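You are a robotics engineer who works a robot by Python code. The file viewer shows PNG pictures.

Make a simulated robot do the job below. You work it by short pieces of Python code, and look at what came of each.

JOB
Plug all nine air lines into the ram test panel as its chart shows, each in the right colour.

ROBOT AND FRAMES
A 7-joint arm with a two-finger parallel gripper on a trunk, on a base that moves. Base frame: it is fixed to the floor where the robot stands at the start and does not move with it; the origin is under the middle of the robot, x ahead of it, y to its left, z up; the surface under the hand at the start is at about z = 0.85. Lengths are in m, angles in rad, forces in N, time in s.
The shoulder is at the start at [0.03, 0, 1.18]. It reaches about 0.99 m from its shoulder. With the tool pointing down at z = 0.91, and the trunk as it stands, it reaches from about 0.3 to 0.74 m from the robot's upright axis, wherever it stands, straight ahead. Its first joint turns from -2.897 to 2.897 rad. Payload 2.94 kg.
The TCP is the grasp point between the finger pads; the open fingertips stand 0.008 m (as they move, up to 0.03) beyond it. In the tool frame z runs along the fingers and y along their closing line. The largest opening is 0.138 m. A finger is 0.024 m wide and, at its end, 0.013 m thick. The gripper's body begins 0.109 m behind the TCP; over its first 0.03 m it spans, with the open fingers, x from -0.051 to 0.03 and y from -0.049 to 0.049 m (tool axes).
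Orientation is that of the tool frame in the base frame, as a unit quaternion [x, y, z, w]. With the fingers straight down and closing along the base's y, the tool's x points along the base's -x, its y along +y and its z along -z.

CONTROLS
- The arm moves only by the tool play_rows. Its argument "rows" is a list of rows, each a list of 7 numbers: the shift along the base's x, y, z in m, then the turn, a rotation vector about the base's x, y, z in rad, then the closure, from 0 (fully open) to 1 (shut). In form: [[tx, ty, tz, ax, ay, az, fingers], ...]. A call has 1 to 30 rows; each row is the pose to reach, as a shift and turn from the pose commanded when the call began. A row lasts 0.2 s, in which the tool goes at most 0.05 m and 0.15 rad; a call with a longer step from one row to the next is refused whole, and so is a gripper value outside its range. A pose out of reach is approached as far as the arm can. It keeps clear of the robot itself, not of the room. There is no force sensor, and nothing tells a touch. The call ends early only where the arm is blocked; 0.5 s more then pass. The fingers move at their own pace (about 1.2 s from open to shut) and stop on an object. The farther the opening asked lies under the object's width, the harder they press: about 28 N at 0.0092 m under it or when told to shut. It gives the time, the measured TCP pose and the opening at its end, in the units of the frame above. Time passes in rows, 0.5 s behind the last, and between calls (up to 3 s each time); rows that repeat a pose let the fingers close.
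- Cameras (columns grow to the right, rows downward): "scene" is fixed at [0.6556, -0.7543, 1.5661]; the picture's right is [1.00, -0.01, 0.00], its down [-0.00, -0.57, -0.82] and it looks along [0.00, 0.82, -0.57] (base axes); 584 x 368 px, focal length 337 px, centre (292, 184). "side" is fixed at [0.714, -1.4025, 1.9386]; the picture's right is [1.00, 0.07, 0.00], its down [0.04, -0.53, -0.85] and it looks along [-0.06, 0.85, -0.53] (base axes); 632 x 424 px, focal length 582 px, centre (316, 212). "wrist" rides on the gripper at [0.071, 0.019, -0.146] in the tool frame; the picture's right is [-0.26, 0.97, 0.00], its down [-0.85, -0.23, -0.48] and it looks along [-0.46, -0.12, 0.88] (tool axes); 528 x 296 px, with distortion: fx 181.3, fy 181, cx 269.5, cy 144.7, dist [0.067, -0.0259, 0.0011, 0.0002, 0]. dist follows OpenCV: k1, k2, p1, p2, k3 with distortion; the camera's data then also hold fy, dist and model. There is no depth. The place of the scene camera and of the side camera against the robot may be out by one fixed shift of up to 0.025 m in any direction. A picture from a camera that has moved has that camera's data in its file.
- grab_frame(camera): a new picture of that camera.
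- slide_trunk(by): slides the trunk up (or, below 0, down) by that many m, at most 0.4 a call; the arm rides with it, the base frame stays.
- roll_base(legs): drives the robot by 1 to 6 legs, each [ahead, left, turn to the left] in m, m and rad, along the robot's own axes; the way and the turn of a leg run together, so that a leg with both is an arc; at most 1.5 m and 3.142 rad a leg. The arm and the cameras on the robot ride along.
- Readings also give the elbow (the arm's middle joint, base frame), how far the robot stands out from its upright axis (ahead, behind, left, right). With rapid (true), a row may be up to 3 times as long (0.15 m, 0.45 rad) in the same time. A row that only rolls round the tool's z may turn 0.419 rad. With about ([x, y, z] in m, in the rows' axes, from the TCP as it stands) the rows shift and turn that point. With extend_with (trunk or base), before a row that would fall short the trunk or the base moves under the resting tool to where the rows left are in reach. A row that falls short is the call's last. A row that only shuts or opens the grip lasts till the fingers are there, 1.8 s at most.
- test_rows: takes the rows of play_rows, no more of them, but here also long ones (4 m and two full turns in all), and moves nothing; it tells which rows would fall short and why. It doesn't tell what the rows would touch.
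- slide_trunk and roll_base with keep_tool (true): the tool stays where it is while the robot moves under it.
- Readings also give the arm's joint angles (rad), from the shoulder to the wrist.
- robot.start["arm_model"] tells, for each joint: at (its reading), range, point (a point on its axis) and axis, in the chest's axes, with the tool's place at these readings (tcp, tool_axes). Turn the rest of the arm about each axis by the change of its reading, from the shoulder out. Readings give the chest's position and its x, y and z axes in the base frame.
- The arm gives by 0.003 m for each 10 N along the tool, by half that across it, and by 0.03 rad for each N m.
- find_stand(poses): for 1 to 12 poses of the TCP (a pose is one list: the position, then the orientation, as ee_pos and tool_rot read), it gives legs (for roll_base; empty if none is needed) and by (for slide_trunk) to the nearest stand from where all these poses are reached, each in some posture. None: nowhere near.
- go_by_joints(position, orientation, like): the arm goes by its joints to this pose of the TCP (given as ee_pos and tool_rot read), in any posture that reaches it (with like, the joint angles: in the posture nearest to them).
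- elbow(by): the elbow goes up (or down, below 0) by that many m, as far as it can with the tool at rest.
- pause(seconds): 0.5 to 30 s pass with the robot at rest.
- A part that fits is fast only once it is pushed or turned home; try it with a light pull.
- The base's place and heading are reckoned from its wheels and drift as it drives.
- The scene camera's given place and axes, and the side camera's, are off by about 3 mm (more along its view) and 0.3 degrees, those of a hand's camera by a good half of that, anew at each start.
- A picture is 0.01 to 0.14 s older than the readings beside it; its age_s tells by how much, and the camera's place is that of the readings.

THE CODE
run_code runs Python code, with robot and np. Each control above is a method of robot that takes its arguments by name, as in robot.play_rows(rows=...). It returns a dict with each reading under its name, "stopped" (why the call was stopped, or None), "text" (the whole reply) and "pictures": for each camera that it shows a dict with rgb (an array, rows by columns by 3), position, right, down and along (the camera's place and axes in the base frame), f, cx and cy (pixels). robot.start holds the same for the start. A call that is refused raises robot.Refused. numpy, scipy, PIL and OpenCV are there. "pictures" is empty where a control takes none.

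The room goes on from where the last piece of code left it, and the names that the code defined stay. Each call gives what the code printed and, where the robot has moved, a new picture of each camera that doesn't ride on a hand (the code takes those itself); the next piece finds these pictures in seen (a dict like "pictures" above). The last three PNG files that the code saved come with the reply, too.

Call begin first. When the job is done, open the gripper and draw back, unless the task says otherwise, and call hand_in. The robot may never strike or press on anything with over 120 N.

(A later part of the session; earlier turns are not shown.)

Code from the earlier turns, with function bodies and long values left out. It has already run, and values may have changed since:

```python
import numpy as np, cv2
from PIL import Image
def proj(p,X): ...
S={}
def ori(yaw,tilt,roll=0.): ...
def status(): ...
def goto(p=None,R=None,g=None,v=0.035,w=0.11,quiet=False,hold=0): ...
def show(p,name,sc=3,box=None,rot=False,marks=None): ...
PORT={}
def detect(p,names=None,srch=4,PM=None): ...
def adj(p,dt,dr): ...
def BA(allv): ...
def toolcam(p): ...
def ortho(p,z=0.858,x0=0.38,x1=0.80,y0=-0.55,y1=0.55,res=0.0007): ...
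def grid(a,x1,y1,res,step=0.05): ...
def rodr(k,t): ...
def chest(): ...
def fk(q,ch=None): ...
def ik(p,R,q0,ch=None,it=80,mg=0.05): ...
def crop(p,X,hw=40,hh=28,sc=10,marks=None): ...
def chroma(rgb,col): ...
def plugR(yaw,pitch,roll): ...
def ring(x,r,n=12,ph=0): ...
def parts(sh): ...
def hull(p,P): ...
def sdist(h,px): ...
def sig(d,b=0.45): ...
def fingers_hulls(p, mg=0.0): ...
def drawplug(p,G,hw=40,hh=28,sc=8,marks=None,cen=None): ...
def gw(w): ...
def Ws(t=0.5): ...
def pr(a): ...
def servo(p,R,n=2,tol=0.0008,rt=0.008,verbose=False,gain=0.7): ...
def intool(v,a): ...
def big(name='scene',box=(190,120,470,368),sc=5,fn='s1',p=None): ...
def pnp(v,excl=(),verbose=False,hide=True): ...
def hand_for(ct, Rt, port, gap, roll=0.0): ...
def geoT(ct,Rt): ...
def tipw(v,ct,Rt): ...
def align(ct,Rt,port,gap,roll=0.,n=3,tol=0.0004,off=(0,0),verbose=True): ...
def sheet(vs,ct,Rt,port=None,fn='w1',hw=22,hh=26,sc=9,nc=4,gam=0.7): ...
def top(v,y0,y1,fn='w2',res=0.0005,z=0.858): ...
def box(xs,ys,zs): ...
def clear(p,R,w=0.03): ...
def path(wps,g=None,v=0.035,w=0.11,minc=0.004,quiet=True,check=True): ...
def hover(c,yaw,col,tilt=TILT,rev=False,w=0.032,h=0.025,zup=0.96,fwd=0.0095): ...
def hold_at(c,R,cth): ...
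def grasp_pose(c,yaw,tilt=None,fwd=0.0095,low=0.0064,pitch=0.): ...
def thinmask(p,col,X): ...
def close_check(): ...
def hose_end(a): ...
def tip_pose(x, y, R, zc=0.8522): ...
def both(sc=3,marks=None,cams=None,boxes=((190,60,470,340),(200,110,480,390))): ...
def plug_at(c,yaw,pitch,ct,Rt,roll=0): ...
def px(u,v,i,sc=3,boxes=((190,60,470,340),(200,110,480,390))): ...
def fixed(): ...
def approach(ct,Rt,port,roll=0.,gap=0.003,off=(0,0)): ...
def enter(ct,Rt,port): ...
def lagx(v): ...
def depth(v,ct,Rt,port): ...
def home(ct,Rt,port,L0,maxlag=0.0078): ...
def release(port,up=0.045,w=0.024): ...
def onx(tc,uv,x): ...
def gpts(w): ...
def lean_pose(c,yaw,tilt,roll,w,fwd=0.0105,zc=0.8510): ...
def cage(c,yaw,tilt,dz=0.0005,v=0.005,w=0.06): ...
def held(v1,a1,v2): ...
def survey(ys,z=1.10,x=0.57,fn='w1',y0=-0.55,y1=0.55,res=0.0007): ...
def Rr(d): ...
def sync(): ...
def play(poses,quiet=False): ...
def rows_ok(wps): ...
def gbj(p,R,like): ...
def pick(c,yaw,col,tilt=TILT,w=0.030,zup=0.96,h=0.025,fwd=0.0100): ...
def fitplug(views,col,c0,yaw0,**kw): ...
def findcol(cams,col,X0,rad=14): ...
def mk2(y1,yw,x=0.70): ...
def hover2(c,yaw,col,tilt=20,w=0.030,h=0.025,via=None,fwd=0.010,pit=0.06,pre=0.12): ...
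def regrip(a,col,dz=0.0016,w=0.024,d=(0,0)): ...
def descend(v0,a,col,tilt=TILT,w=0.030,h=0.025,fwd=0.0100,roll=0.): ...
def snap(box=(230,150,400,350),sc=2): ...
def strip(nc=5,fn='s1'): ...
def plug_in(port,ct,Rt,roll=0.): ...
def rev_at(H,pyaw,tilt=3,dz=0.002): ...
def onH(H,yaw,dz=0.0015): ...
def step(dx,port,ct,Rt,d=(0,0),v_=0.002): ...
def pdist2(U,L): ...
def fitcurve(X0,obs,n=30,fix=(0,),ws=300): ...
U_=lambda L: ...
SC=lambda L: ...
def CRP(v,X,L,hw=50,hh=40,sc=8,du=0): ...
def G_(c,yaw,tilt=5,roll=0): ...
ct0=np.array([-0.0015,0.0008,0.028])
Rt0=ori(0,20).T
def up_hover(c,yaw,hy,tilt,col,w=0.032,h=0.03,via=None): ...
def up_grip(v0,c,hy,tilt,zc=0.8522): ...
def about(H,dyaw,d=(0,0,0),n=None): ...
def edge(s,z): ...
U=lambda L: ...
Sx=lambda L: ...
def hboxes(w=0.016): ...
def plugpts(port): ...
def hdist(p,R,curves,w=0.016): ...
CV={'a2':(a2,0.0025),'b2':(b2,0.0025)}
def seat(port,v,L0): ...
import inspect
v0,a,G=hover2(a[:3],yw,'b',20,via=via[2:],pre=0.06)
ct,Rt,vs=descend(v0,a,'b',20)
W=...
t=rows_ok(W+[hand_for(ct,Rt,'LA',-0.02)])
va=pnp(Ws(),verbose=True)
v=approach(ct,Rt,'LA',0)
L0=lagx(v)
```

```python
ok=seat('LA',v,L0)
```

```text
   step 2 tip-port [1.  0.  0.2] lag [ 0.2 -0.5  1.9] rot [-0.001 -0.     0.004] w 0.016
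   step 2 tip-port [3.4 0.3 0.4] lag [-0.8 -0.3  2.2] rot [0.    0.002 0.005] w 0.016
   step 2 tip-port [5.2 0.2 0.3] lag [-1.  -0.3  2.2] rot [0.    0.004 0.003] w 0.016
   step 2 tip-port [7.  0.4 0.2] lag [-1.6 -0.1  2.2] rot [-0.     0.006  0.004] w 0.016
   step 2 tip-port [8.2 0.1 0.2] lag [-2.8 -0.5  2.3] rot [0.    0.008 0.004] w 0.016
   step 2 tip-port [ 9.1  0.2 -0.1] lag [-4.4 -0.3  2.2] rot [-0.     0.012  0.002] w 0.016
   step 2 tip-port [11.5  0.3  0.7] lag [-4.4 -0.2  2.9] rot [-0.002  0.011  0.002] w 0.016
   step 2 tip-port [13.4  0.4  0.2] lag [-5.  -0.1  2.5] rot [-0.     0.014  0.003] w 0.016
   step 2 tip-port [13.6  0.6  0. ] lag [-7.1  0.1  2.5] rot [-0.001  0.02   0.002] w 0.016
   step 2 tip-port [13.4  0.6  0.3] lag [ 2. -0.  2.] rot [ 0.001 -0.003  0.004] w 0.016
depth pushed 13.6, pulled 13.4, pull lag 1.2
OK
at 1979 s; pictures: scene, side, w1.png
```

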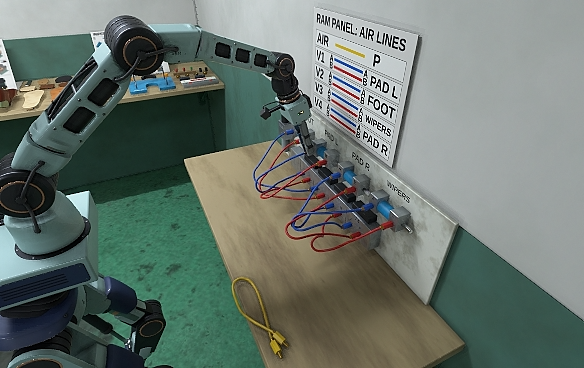

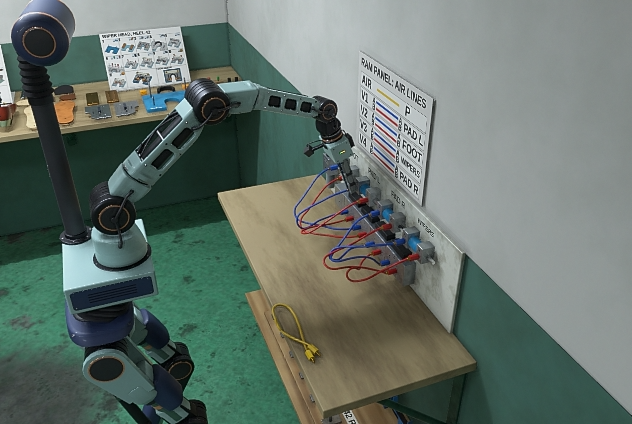

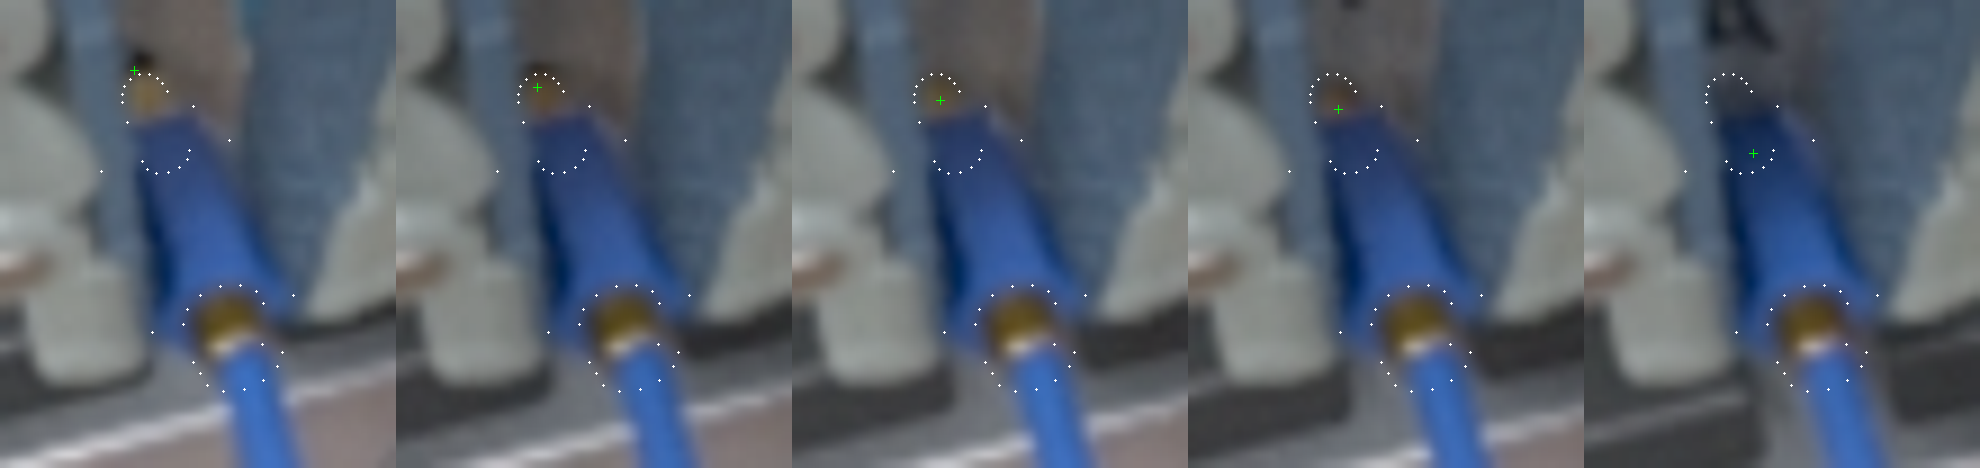

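```python
release('LA')
path([([0.62,0.08,1.14],ori(0,15))],v=0.035); vA=pnp(Ws()); show(vA,'w2',rot=True,sc=2)
W=[([0.52,-0.10,1.14],ori(-20,5)),([0.44,-0.33,1.04],ori(-70,5)),([0.435,-0.35,0.96],ori(-77,5))]
t=rows_ok(W); print(t); assert 'every row' in t
path(W,v=0.04); vy=Ws(); show(vy,'w3',rot=True,sc=3); print(status())
a=grid(ortho(vy,0.858,0.34,0.54,-0.14,-0.46,0.0003) if False else ortho(vy,0.858,0.34,0.54,-0.46,-0.14,0.0003),0.54,-0.14,0.0003); Image.fromarray(a).save('w1.png')
```

```text
every row is in reach
t=1986.8 p=[ 0.4342 -0.3496  0.9613] err_mm=[-0.8  0.4  1.3] roterr=[0.001 0.003 0.005] w=0.0237 q=[ 0.58  0.6  -0.15  1.7   0.04  0.79  0.62]
at 1987 s; pictures: scene, side, w2.png, w3.png, w1.png
```

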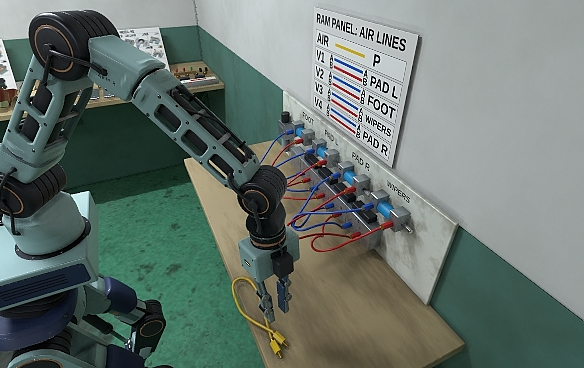

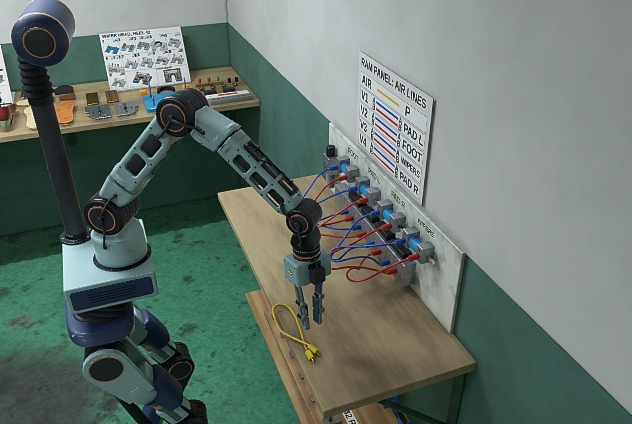

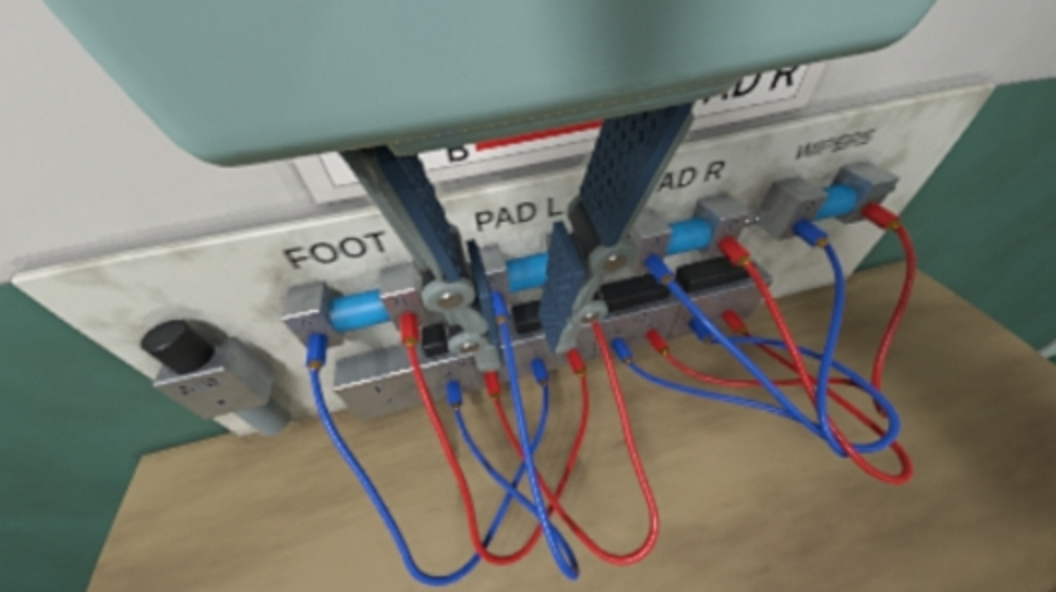

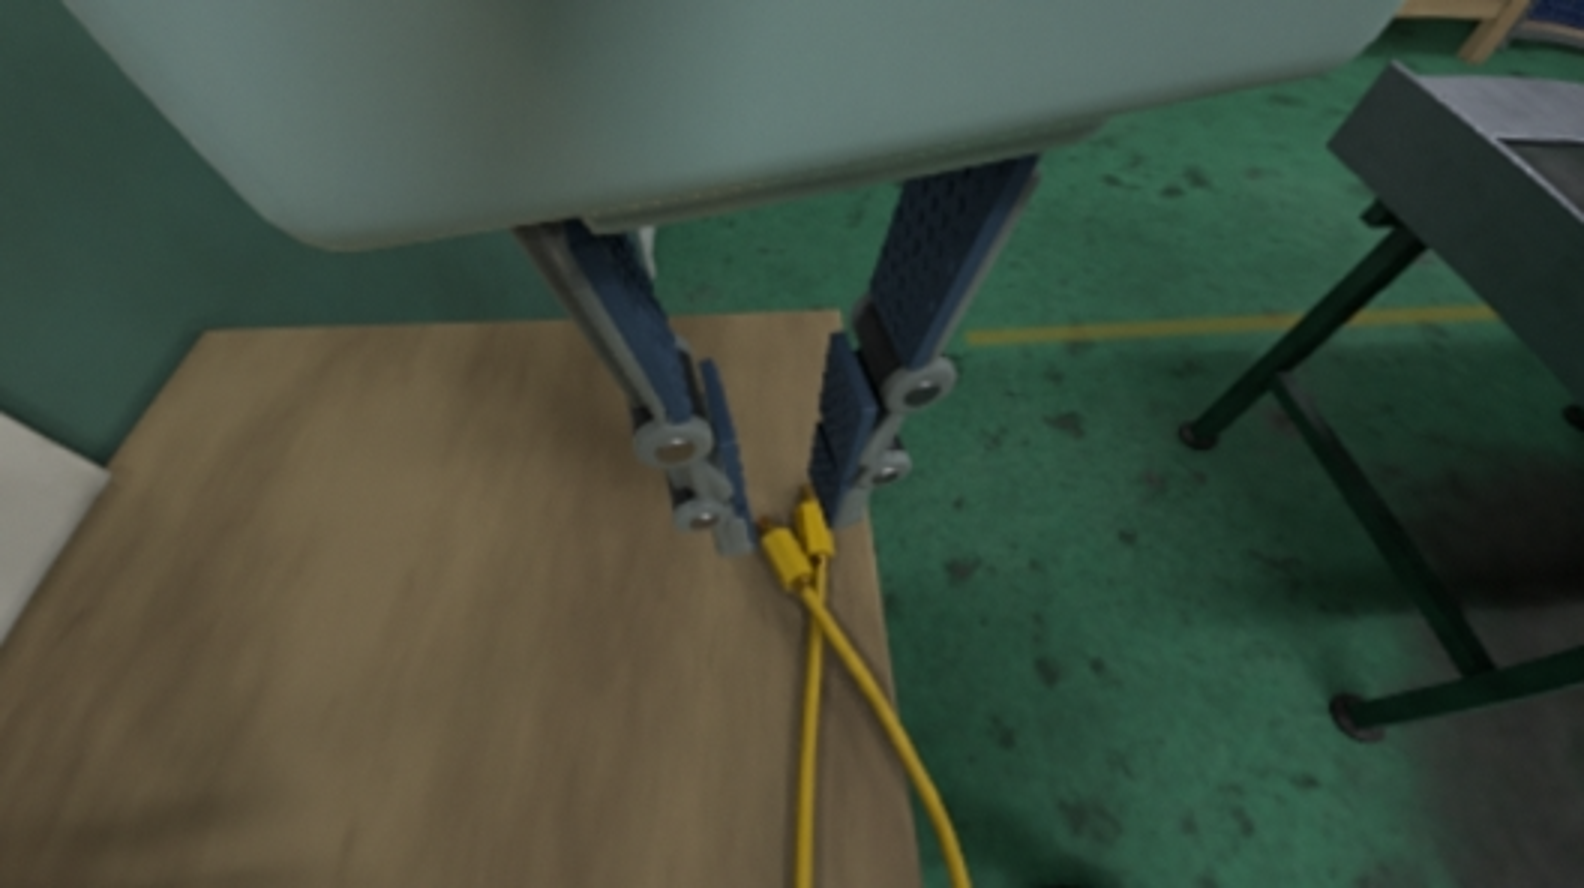

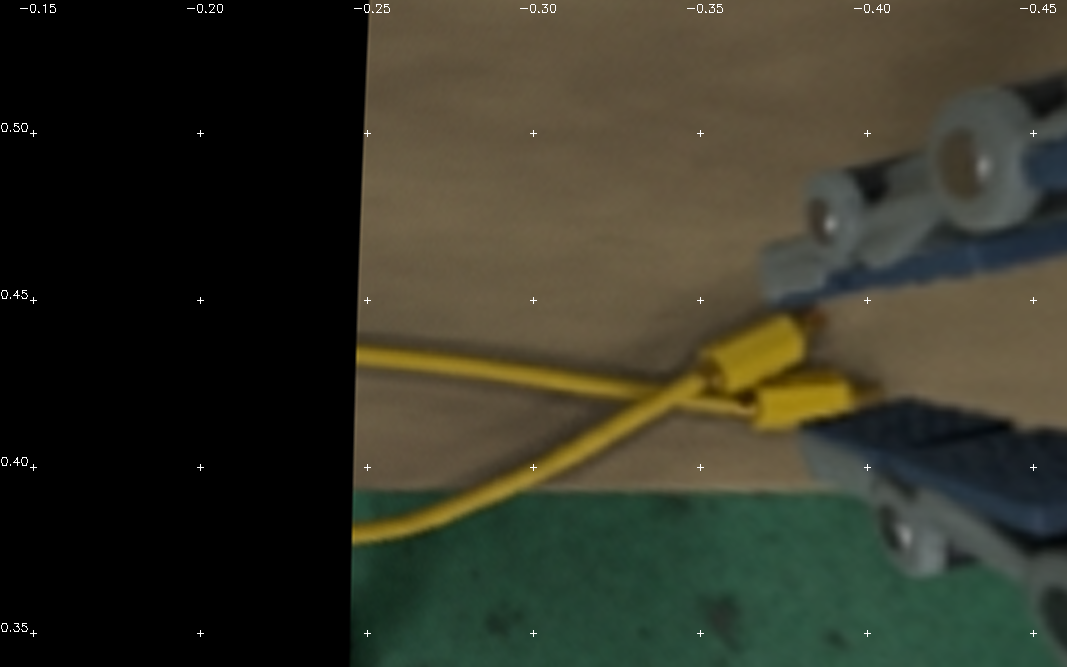

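```python
R=ori(-64,3); p=tip_pose(0.392,-0.284,R,0.8517)
W=[(p+[0,0,0.07],R),(p+[0,0,0.022],R)]; t=rows_ok(W+[(p,R)]); print(t); assert 'every row' in t
goto(g=gw(0.018),quiet=True); path(W[:1],v=0.03); vy2=Ws(); path(W[1:],v=0.02); v0=Ws(); print(status())
P=np.array([[sx*.012,sy,0.03] for sx in (-1,1) for sy in (-.022,-.009,.009,.022)])@R.T+p
show(v0,'w2',rot=True,sc=6,box=(190,40,350,190),marks=proj(v0,P))
Image.fromarray(np.vstack([grid(ortho(q,0.855,0.35,0.47,-0.42,-0.16,0.0003),0.47,-0.16,0.0003) for q in (vy,vy2,v0)])).save('w1.png')
```

```text
every row is in reach
t=1990.4 p=[ 0.3919 -0.2825  0.9062] err_mm=[0.6 0.1 1.9] roterr=[0.001 0.001 0.004] w=0.0176 q=[ 0.58  0.56 -0.08  1.98  0.03  0.56  0.44]
at 1990 s; pictures: scene, side, w2.png, w1.png
```

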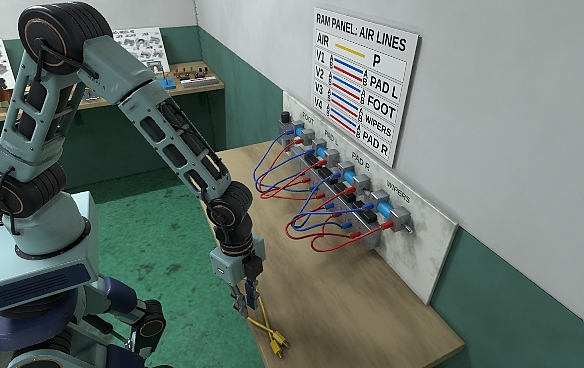

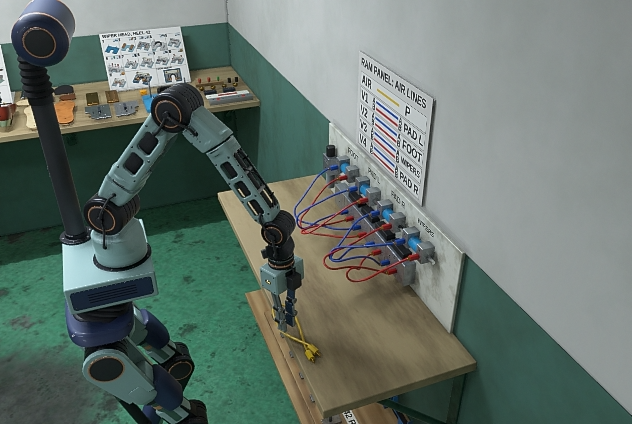

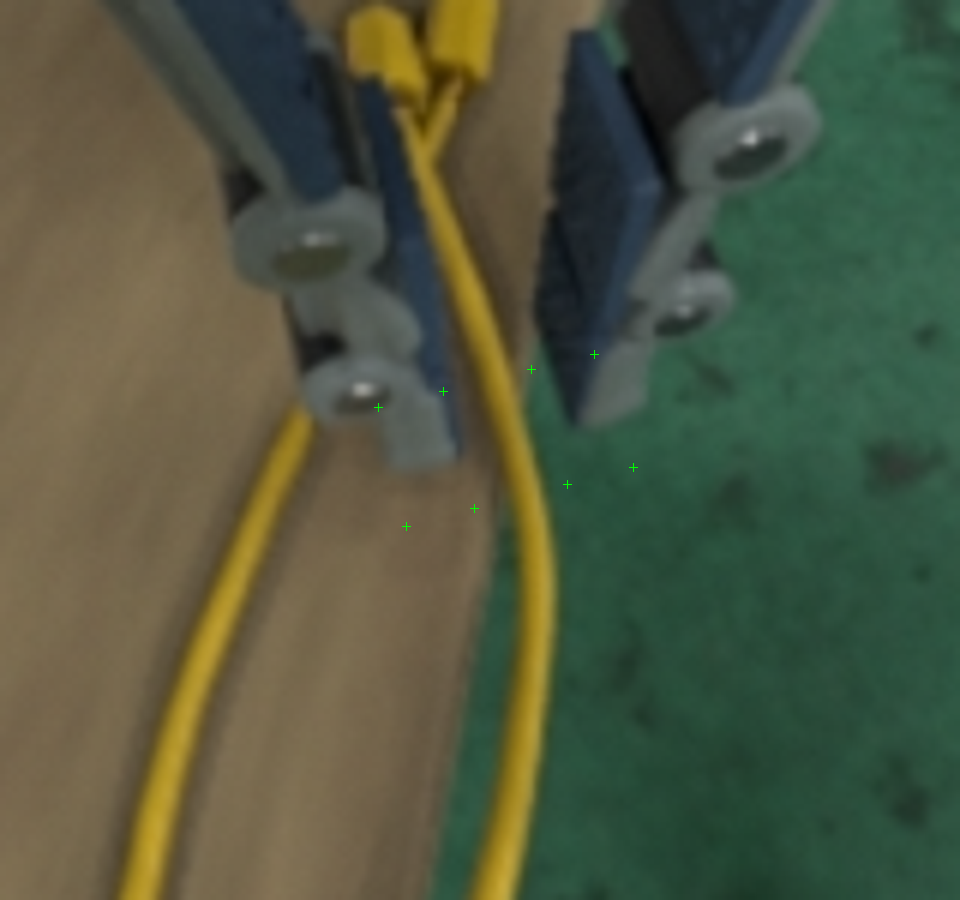

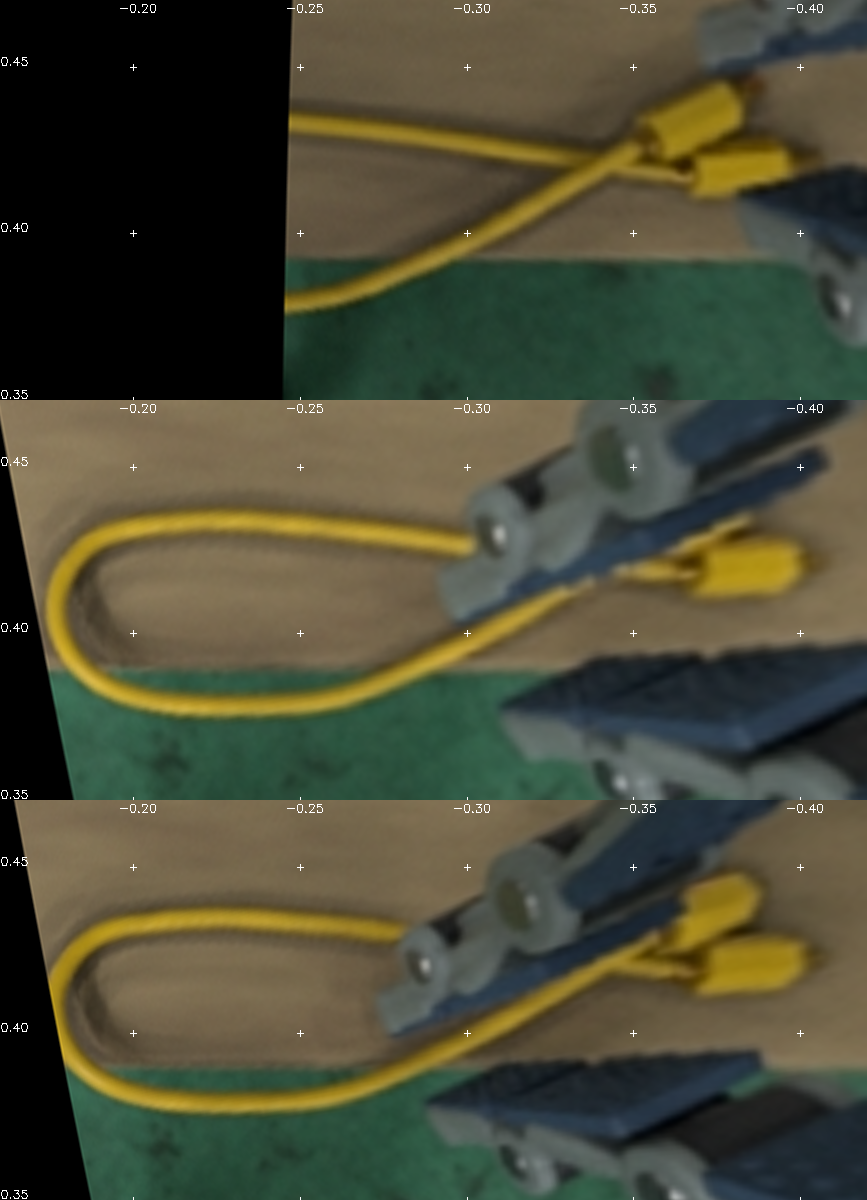

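```python
p=tip_pose(0.391,-0.2845,R,0.8515); err=v0['tp']-S['cp']
path([(p-err+[0,0,0.010],R),(p-err+[0,0,0.0005],R)],v=0.012,minc=0.001); v1=servo(p,R,n=1); print(v1['tp']-p)
goto(g=gw(0.009),quiet=True); goto(g=1.0,hold=1,quiet=True); v2=Ws(); print(status())
fr=[show(q,None,rot=True,sc=4,box=(190,40,350,200)) for q in (v1,v2)]
if S['w']>0.002:
    path([(S['cp']+[0,0,0.012],None)],v=0.01,minc=0.001); v3=Ws(); print(status()); fr.append(show(v3,None,rot=True,sc=4,box=(190,40,350,200)))
Image.fromarray(np.hstack(fr)).save('w2.png')
Image.fromarray(both(4,boxes=((200,240,340,368),(240,262,380,390)))).save('s1.png')
```

```text
[ 0.     -0.0009 -0.0002]
t=1995.0 p=[ 0.3894 -0.2836  0.8808] err_mm=[-0.4 -1.1  0.2] roterr=[-0.001 -0.003  0.009] w=0.0013 q=[ 0.59  0.6  -0.07  2.    0.04  0.49  0.42]
at 1995 s; pictures: scene, side, w2.png, s1.png
```

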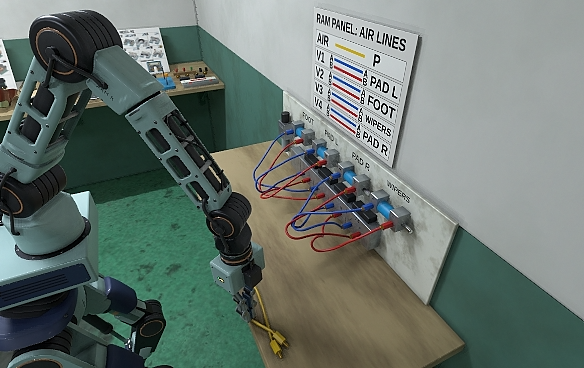

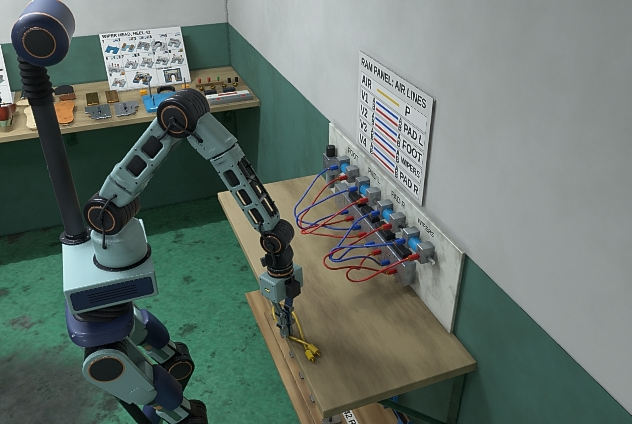

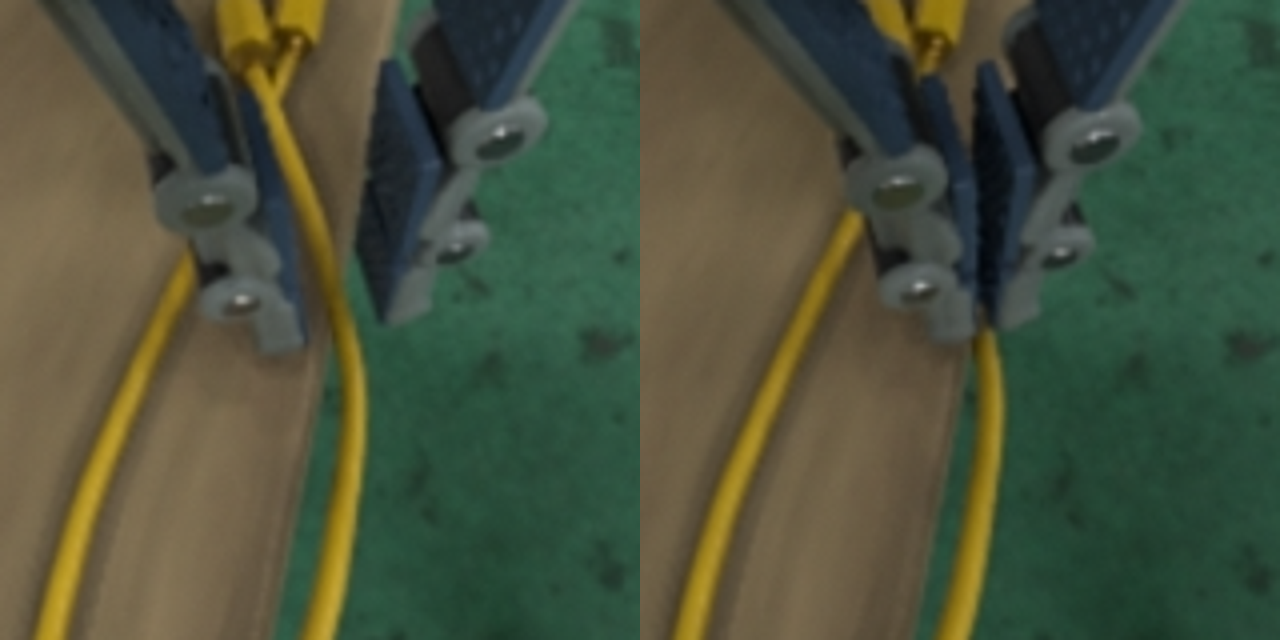

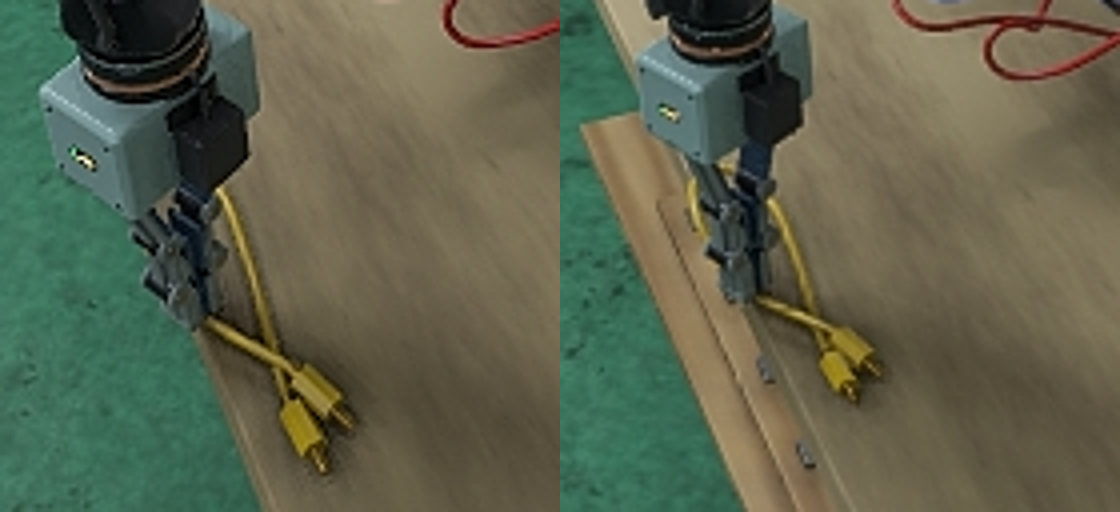

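```python
path([(S['cp']+[0.002,0,0.012],None)],v=0.01,minc=0.001); v3=Ws(); print(status()); fr.append(show(v3,None,rot=True,sc=4,box=(190,40,350,200)))
Image.fromarray(np.hstack(fr[1:])).save('w2.png')
Image.fromarray(both(4,boxes=((200,240,340,368),(240,262,380,390)))).save('s1.png')
```

```text
t=1996.3 p=[ 0.3917 -0.2819  0.8953] err_mm=[-0.1  0.6  2.7] roterr=[-0.001 -0.003  0.009] w=0.0013 q=[ 0.59  0.58 -0.08  1.99  0.04  0.52  0.43]
at 1996 s; pictures: scene, side, w2.png, s1.png
```

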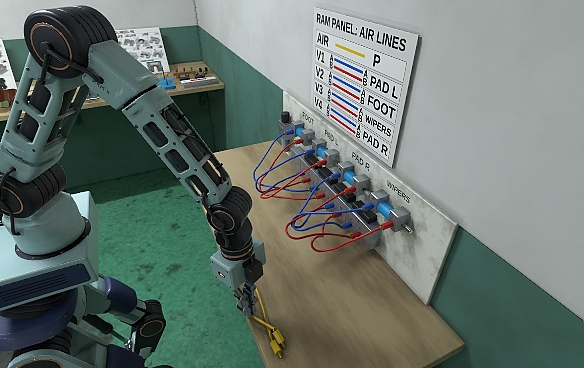

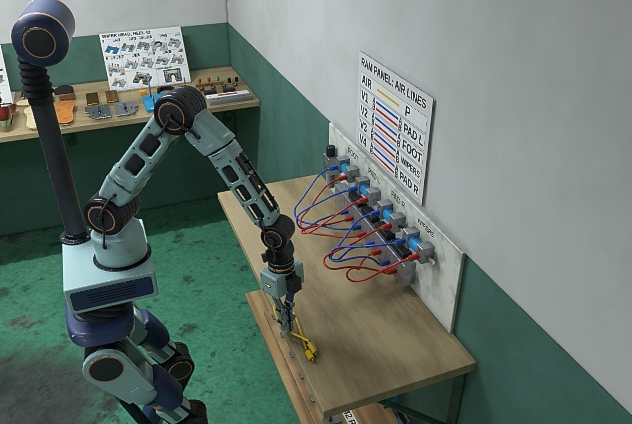

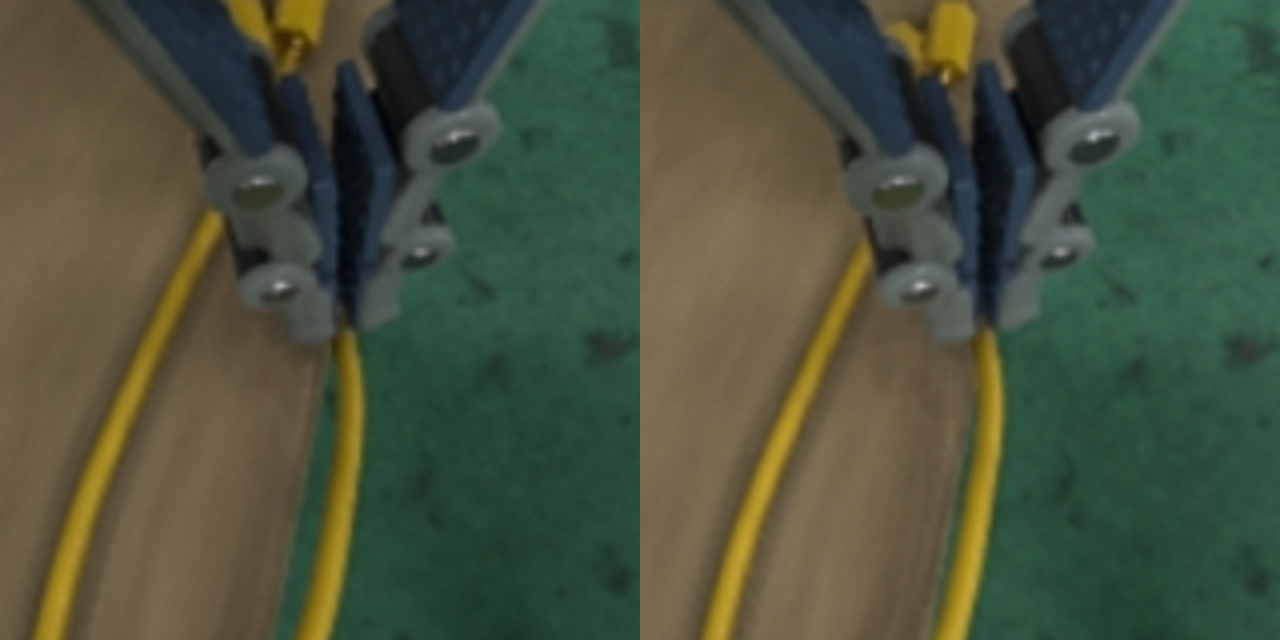

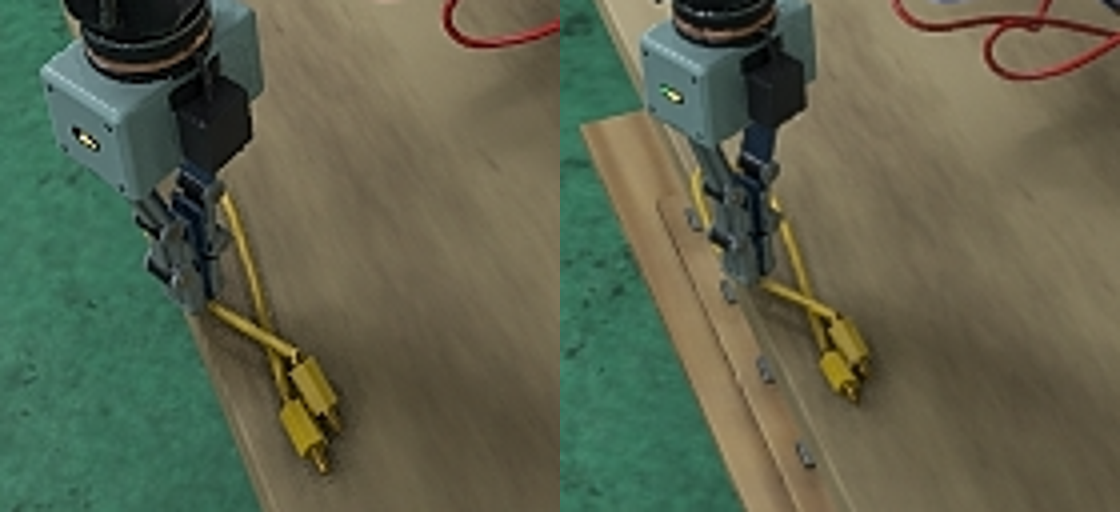

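```python
ims=[]
p0=S['cp'].copy()
for d,yw in (((0.025,0.005,-0.003),-64),((0.05,0.012,-0.003),-64),((0.072,0.022,-0.003),-64)):
    path([(p0+d,ori(yw,3))],v=0.012,minc=0.001); snap((200,240,340,368),4)
strip(3); v=Ws(); show(v,'w2',rot=True,sc=2); print(status())
Image.fromarray(both(4,boxes=((200,240,340,368),(240,262,380,390)))).save('s2.png')
```

```text
t=1999.9 p=[ 0.4638 -0.2617  0.8931] err_mm=[-0.  -1.2  3.5] roterr=[-0.002 -0.002  0.004] w=0.001 q=[ 0.48  0.67 -0.06  1.81  0.02  0.62  0.57]
at 2000 s; pictures: scene, side, s1.png, w2.png, s2.png
```

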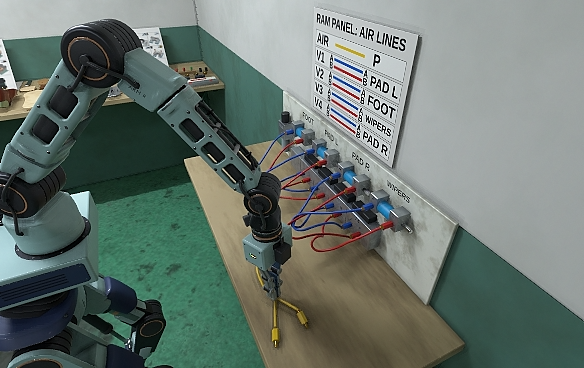

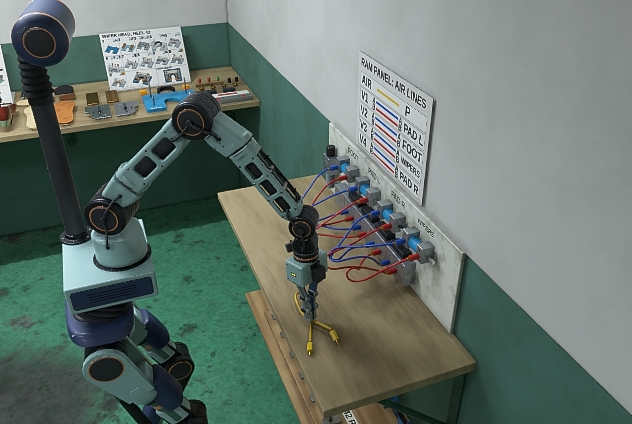

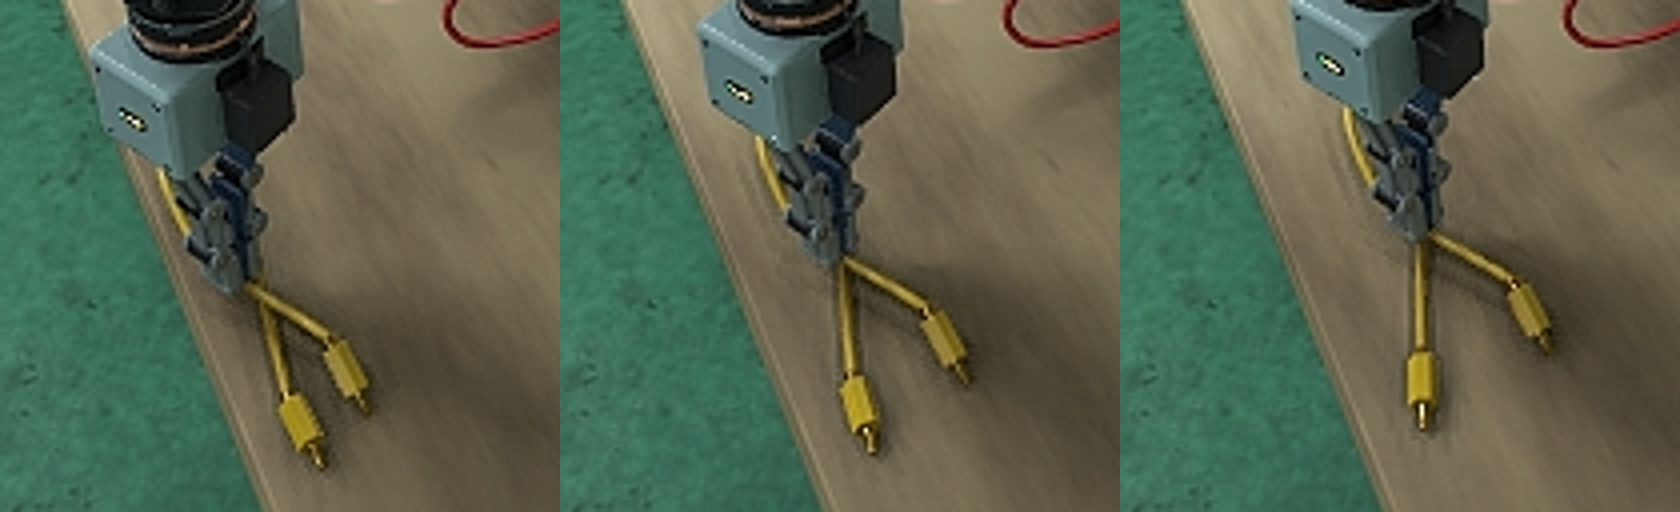

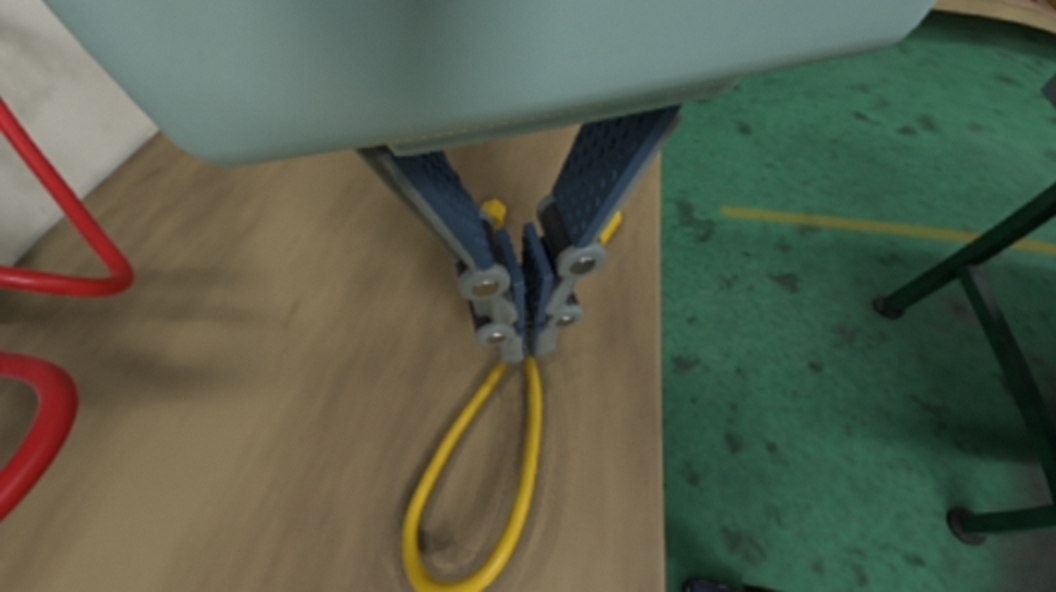

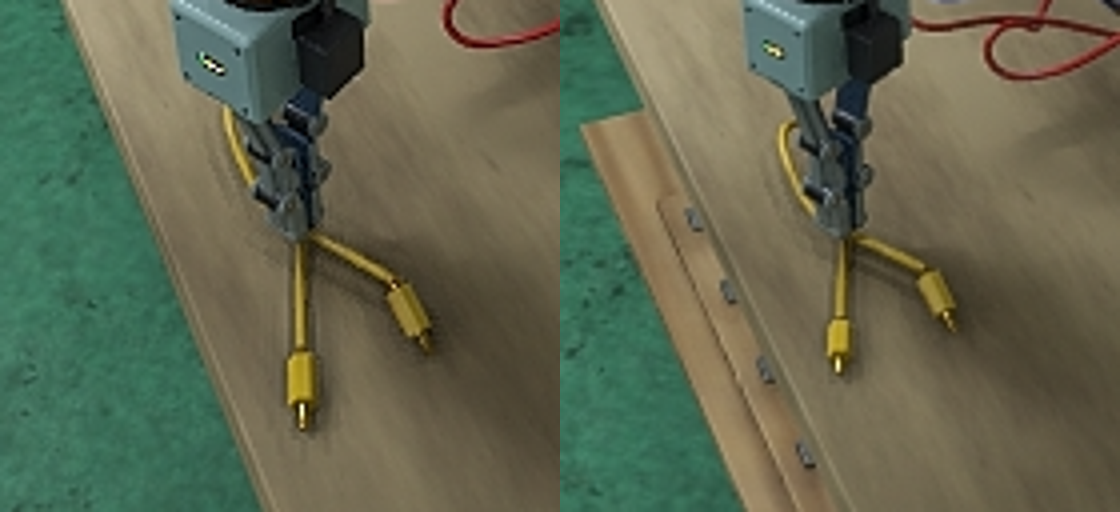

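```python
path([(S['cp']+[0,0,-0.005],None)],v=0.008,minc=0.001)
goto(g=gw(0.008),quiet=True); goto(g=gw(0.018),quiet=True)
path([(S['cp']+[0,0,0.04],None)],v=0.02,minc=0.001); goto(g=gw(0.04),quiet=True)
path([([0.47,-0.30,0.96],ori(-75,3))],v=0.03); v=Ws(); show(v,'w2',rot=True,sc=2); print(status())
Image.fromarray(grid(ortho(v,0.857,0.37,0.56,-0.43,-0.14,0.0003),0.56,-0.14,0.0003)).save('w1.png')
Image.fromarray(both(4,boxes=((200,240,340,368),(240,262,380,390)))).save('s2.png')
```

```text
t=2004.9 p=[ 0.4699 -0.3002  0.9626] err_mm=[-0.1 -0.2  2.6] roterr=[-0.002 -0.002  0.01 ] w=0.0397 q=[ 0.49  0.61 -0.13  1.67  0.05  0.82  0.67]
at 2005 s; pictures: scene, side, w2.png, w1.png, s2.png
```

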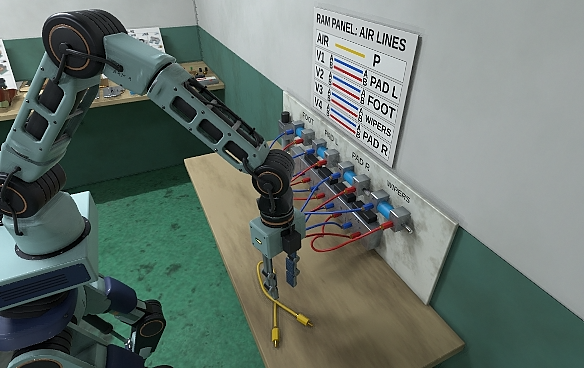

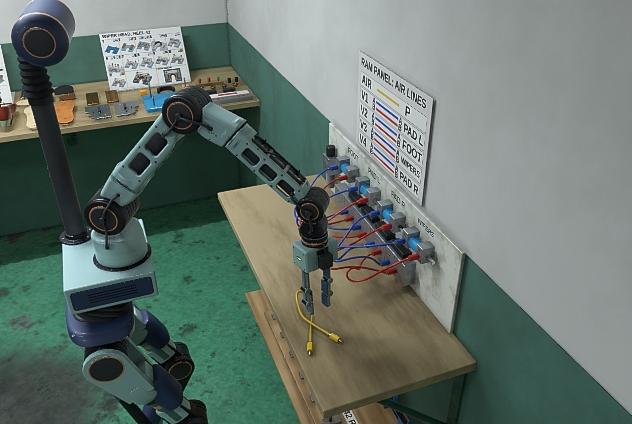

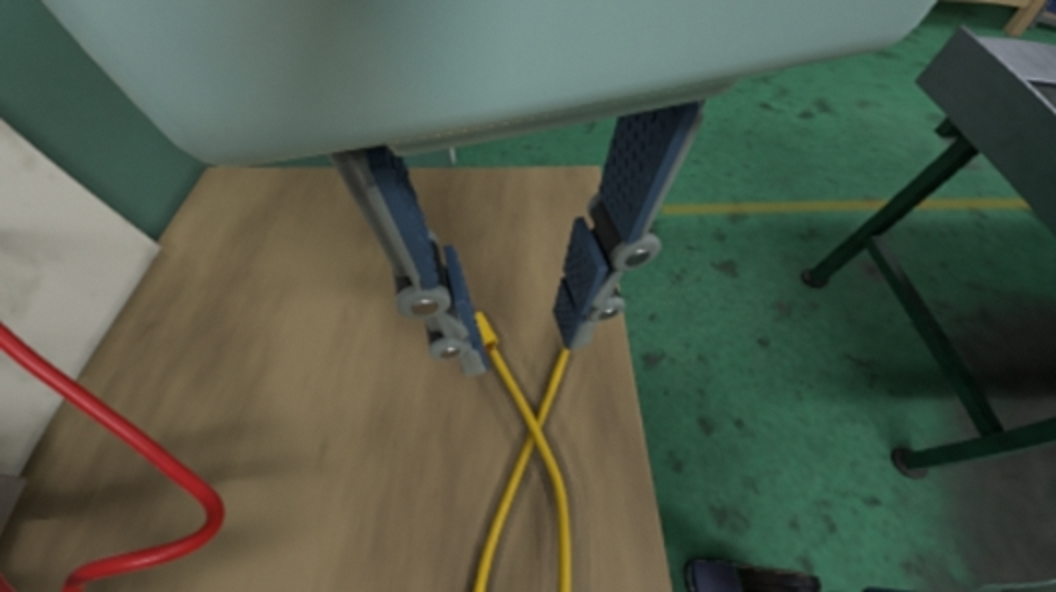

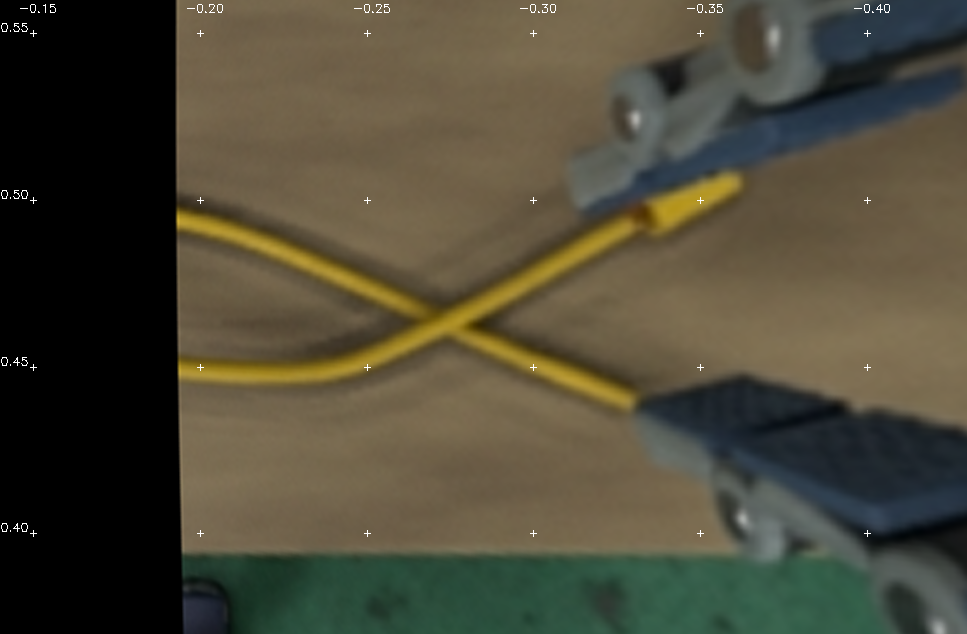

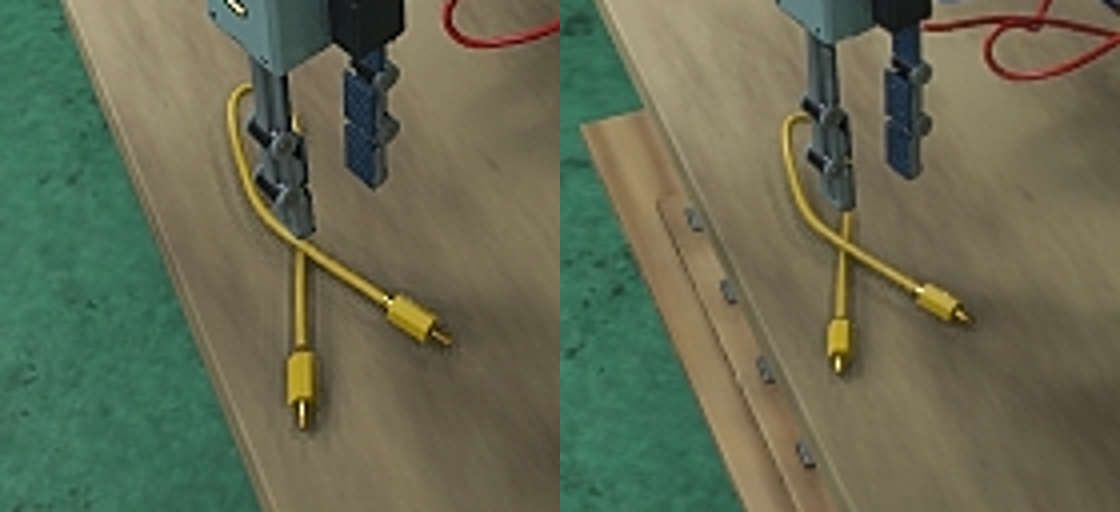

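```python
print({k:(np.shape(X),r) for k,(X,r) in CV.items()}); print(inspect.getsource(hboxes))
cams=fixed(); M=np.vstack([CV['a2'][0][::max(1,len(CV['a2'][0])//30)],CV['b2'][0][::max(1,len(CV['b2'][0])//30)]])
Image.fromarray(both(5,marks=M,cams=cams,boxes=((235,115,345,215),(280,155,390,255)))).save('s1.png')
Image.fromarray(np.vstack([show(q,None,rot=True,sc=2,marks=proj(q,M)) for q in (vA,vs[-1])])).save('w1.png')
for roll in (8,0,-20,-30,-36,-42,-48,-55):
    p,R=hand_for(ct0,Rt0,'P',-0.014,roll); p2,_=hand_for(ct0,Rt0,'P',0.03,roll); print(roll,hdist(p,R,CV),hdist(p2,R,CV)[:3],clear(p,R,0.016),clear(p,R,0.026))
```

```text
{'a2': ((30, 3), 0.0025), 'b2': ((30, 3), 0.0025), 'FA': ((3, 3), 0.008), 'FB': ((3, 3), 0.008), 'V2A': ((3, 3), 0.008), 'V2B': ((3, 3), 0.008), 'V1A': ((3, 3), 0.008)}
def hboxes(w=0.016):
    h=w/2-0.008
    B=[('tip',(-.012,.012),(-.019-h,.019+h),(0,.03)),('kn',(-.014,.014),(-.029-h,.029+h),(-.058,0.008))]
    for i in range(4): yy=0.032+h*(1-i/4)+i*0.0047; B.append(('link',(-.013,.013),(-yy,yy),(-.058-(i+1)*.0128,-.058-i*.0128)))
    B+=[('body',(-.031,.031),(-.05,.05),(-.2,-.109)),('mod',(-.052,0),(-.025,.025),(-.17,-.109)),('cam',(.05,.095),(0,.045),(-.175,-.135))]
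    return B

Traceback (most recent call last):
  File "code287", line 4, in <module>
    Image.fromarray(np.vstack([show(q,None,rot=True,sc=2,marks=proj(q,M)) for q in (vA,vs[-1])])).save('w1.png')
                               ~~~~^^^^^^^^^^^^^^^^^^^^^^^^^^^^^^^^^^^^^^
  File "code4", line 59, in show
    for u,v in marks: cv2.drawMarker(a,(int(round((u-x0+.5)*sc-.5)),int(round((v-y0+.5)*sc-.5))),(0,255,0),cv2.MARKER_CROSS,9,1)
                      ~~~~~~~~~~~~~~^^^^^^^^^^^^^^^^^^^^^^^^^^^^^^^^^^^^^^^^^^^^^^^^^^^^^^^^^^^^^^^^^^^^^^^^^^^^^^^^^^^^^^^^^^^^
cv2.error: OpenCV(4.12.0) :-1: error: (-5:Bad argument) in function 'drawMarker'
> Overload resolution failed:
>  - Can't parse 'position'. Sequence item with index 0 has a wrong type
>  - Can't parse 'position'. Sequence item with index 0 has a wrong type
at 2005 s; pictures: s1.png
```

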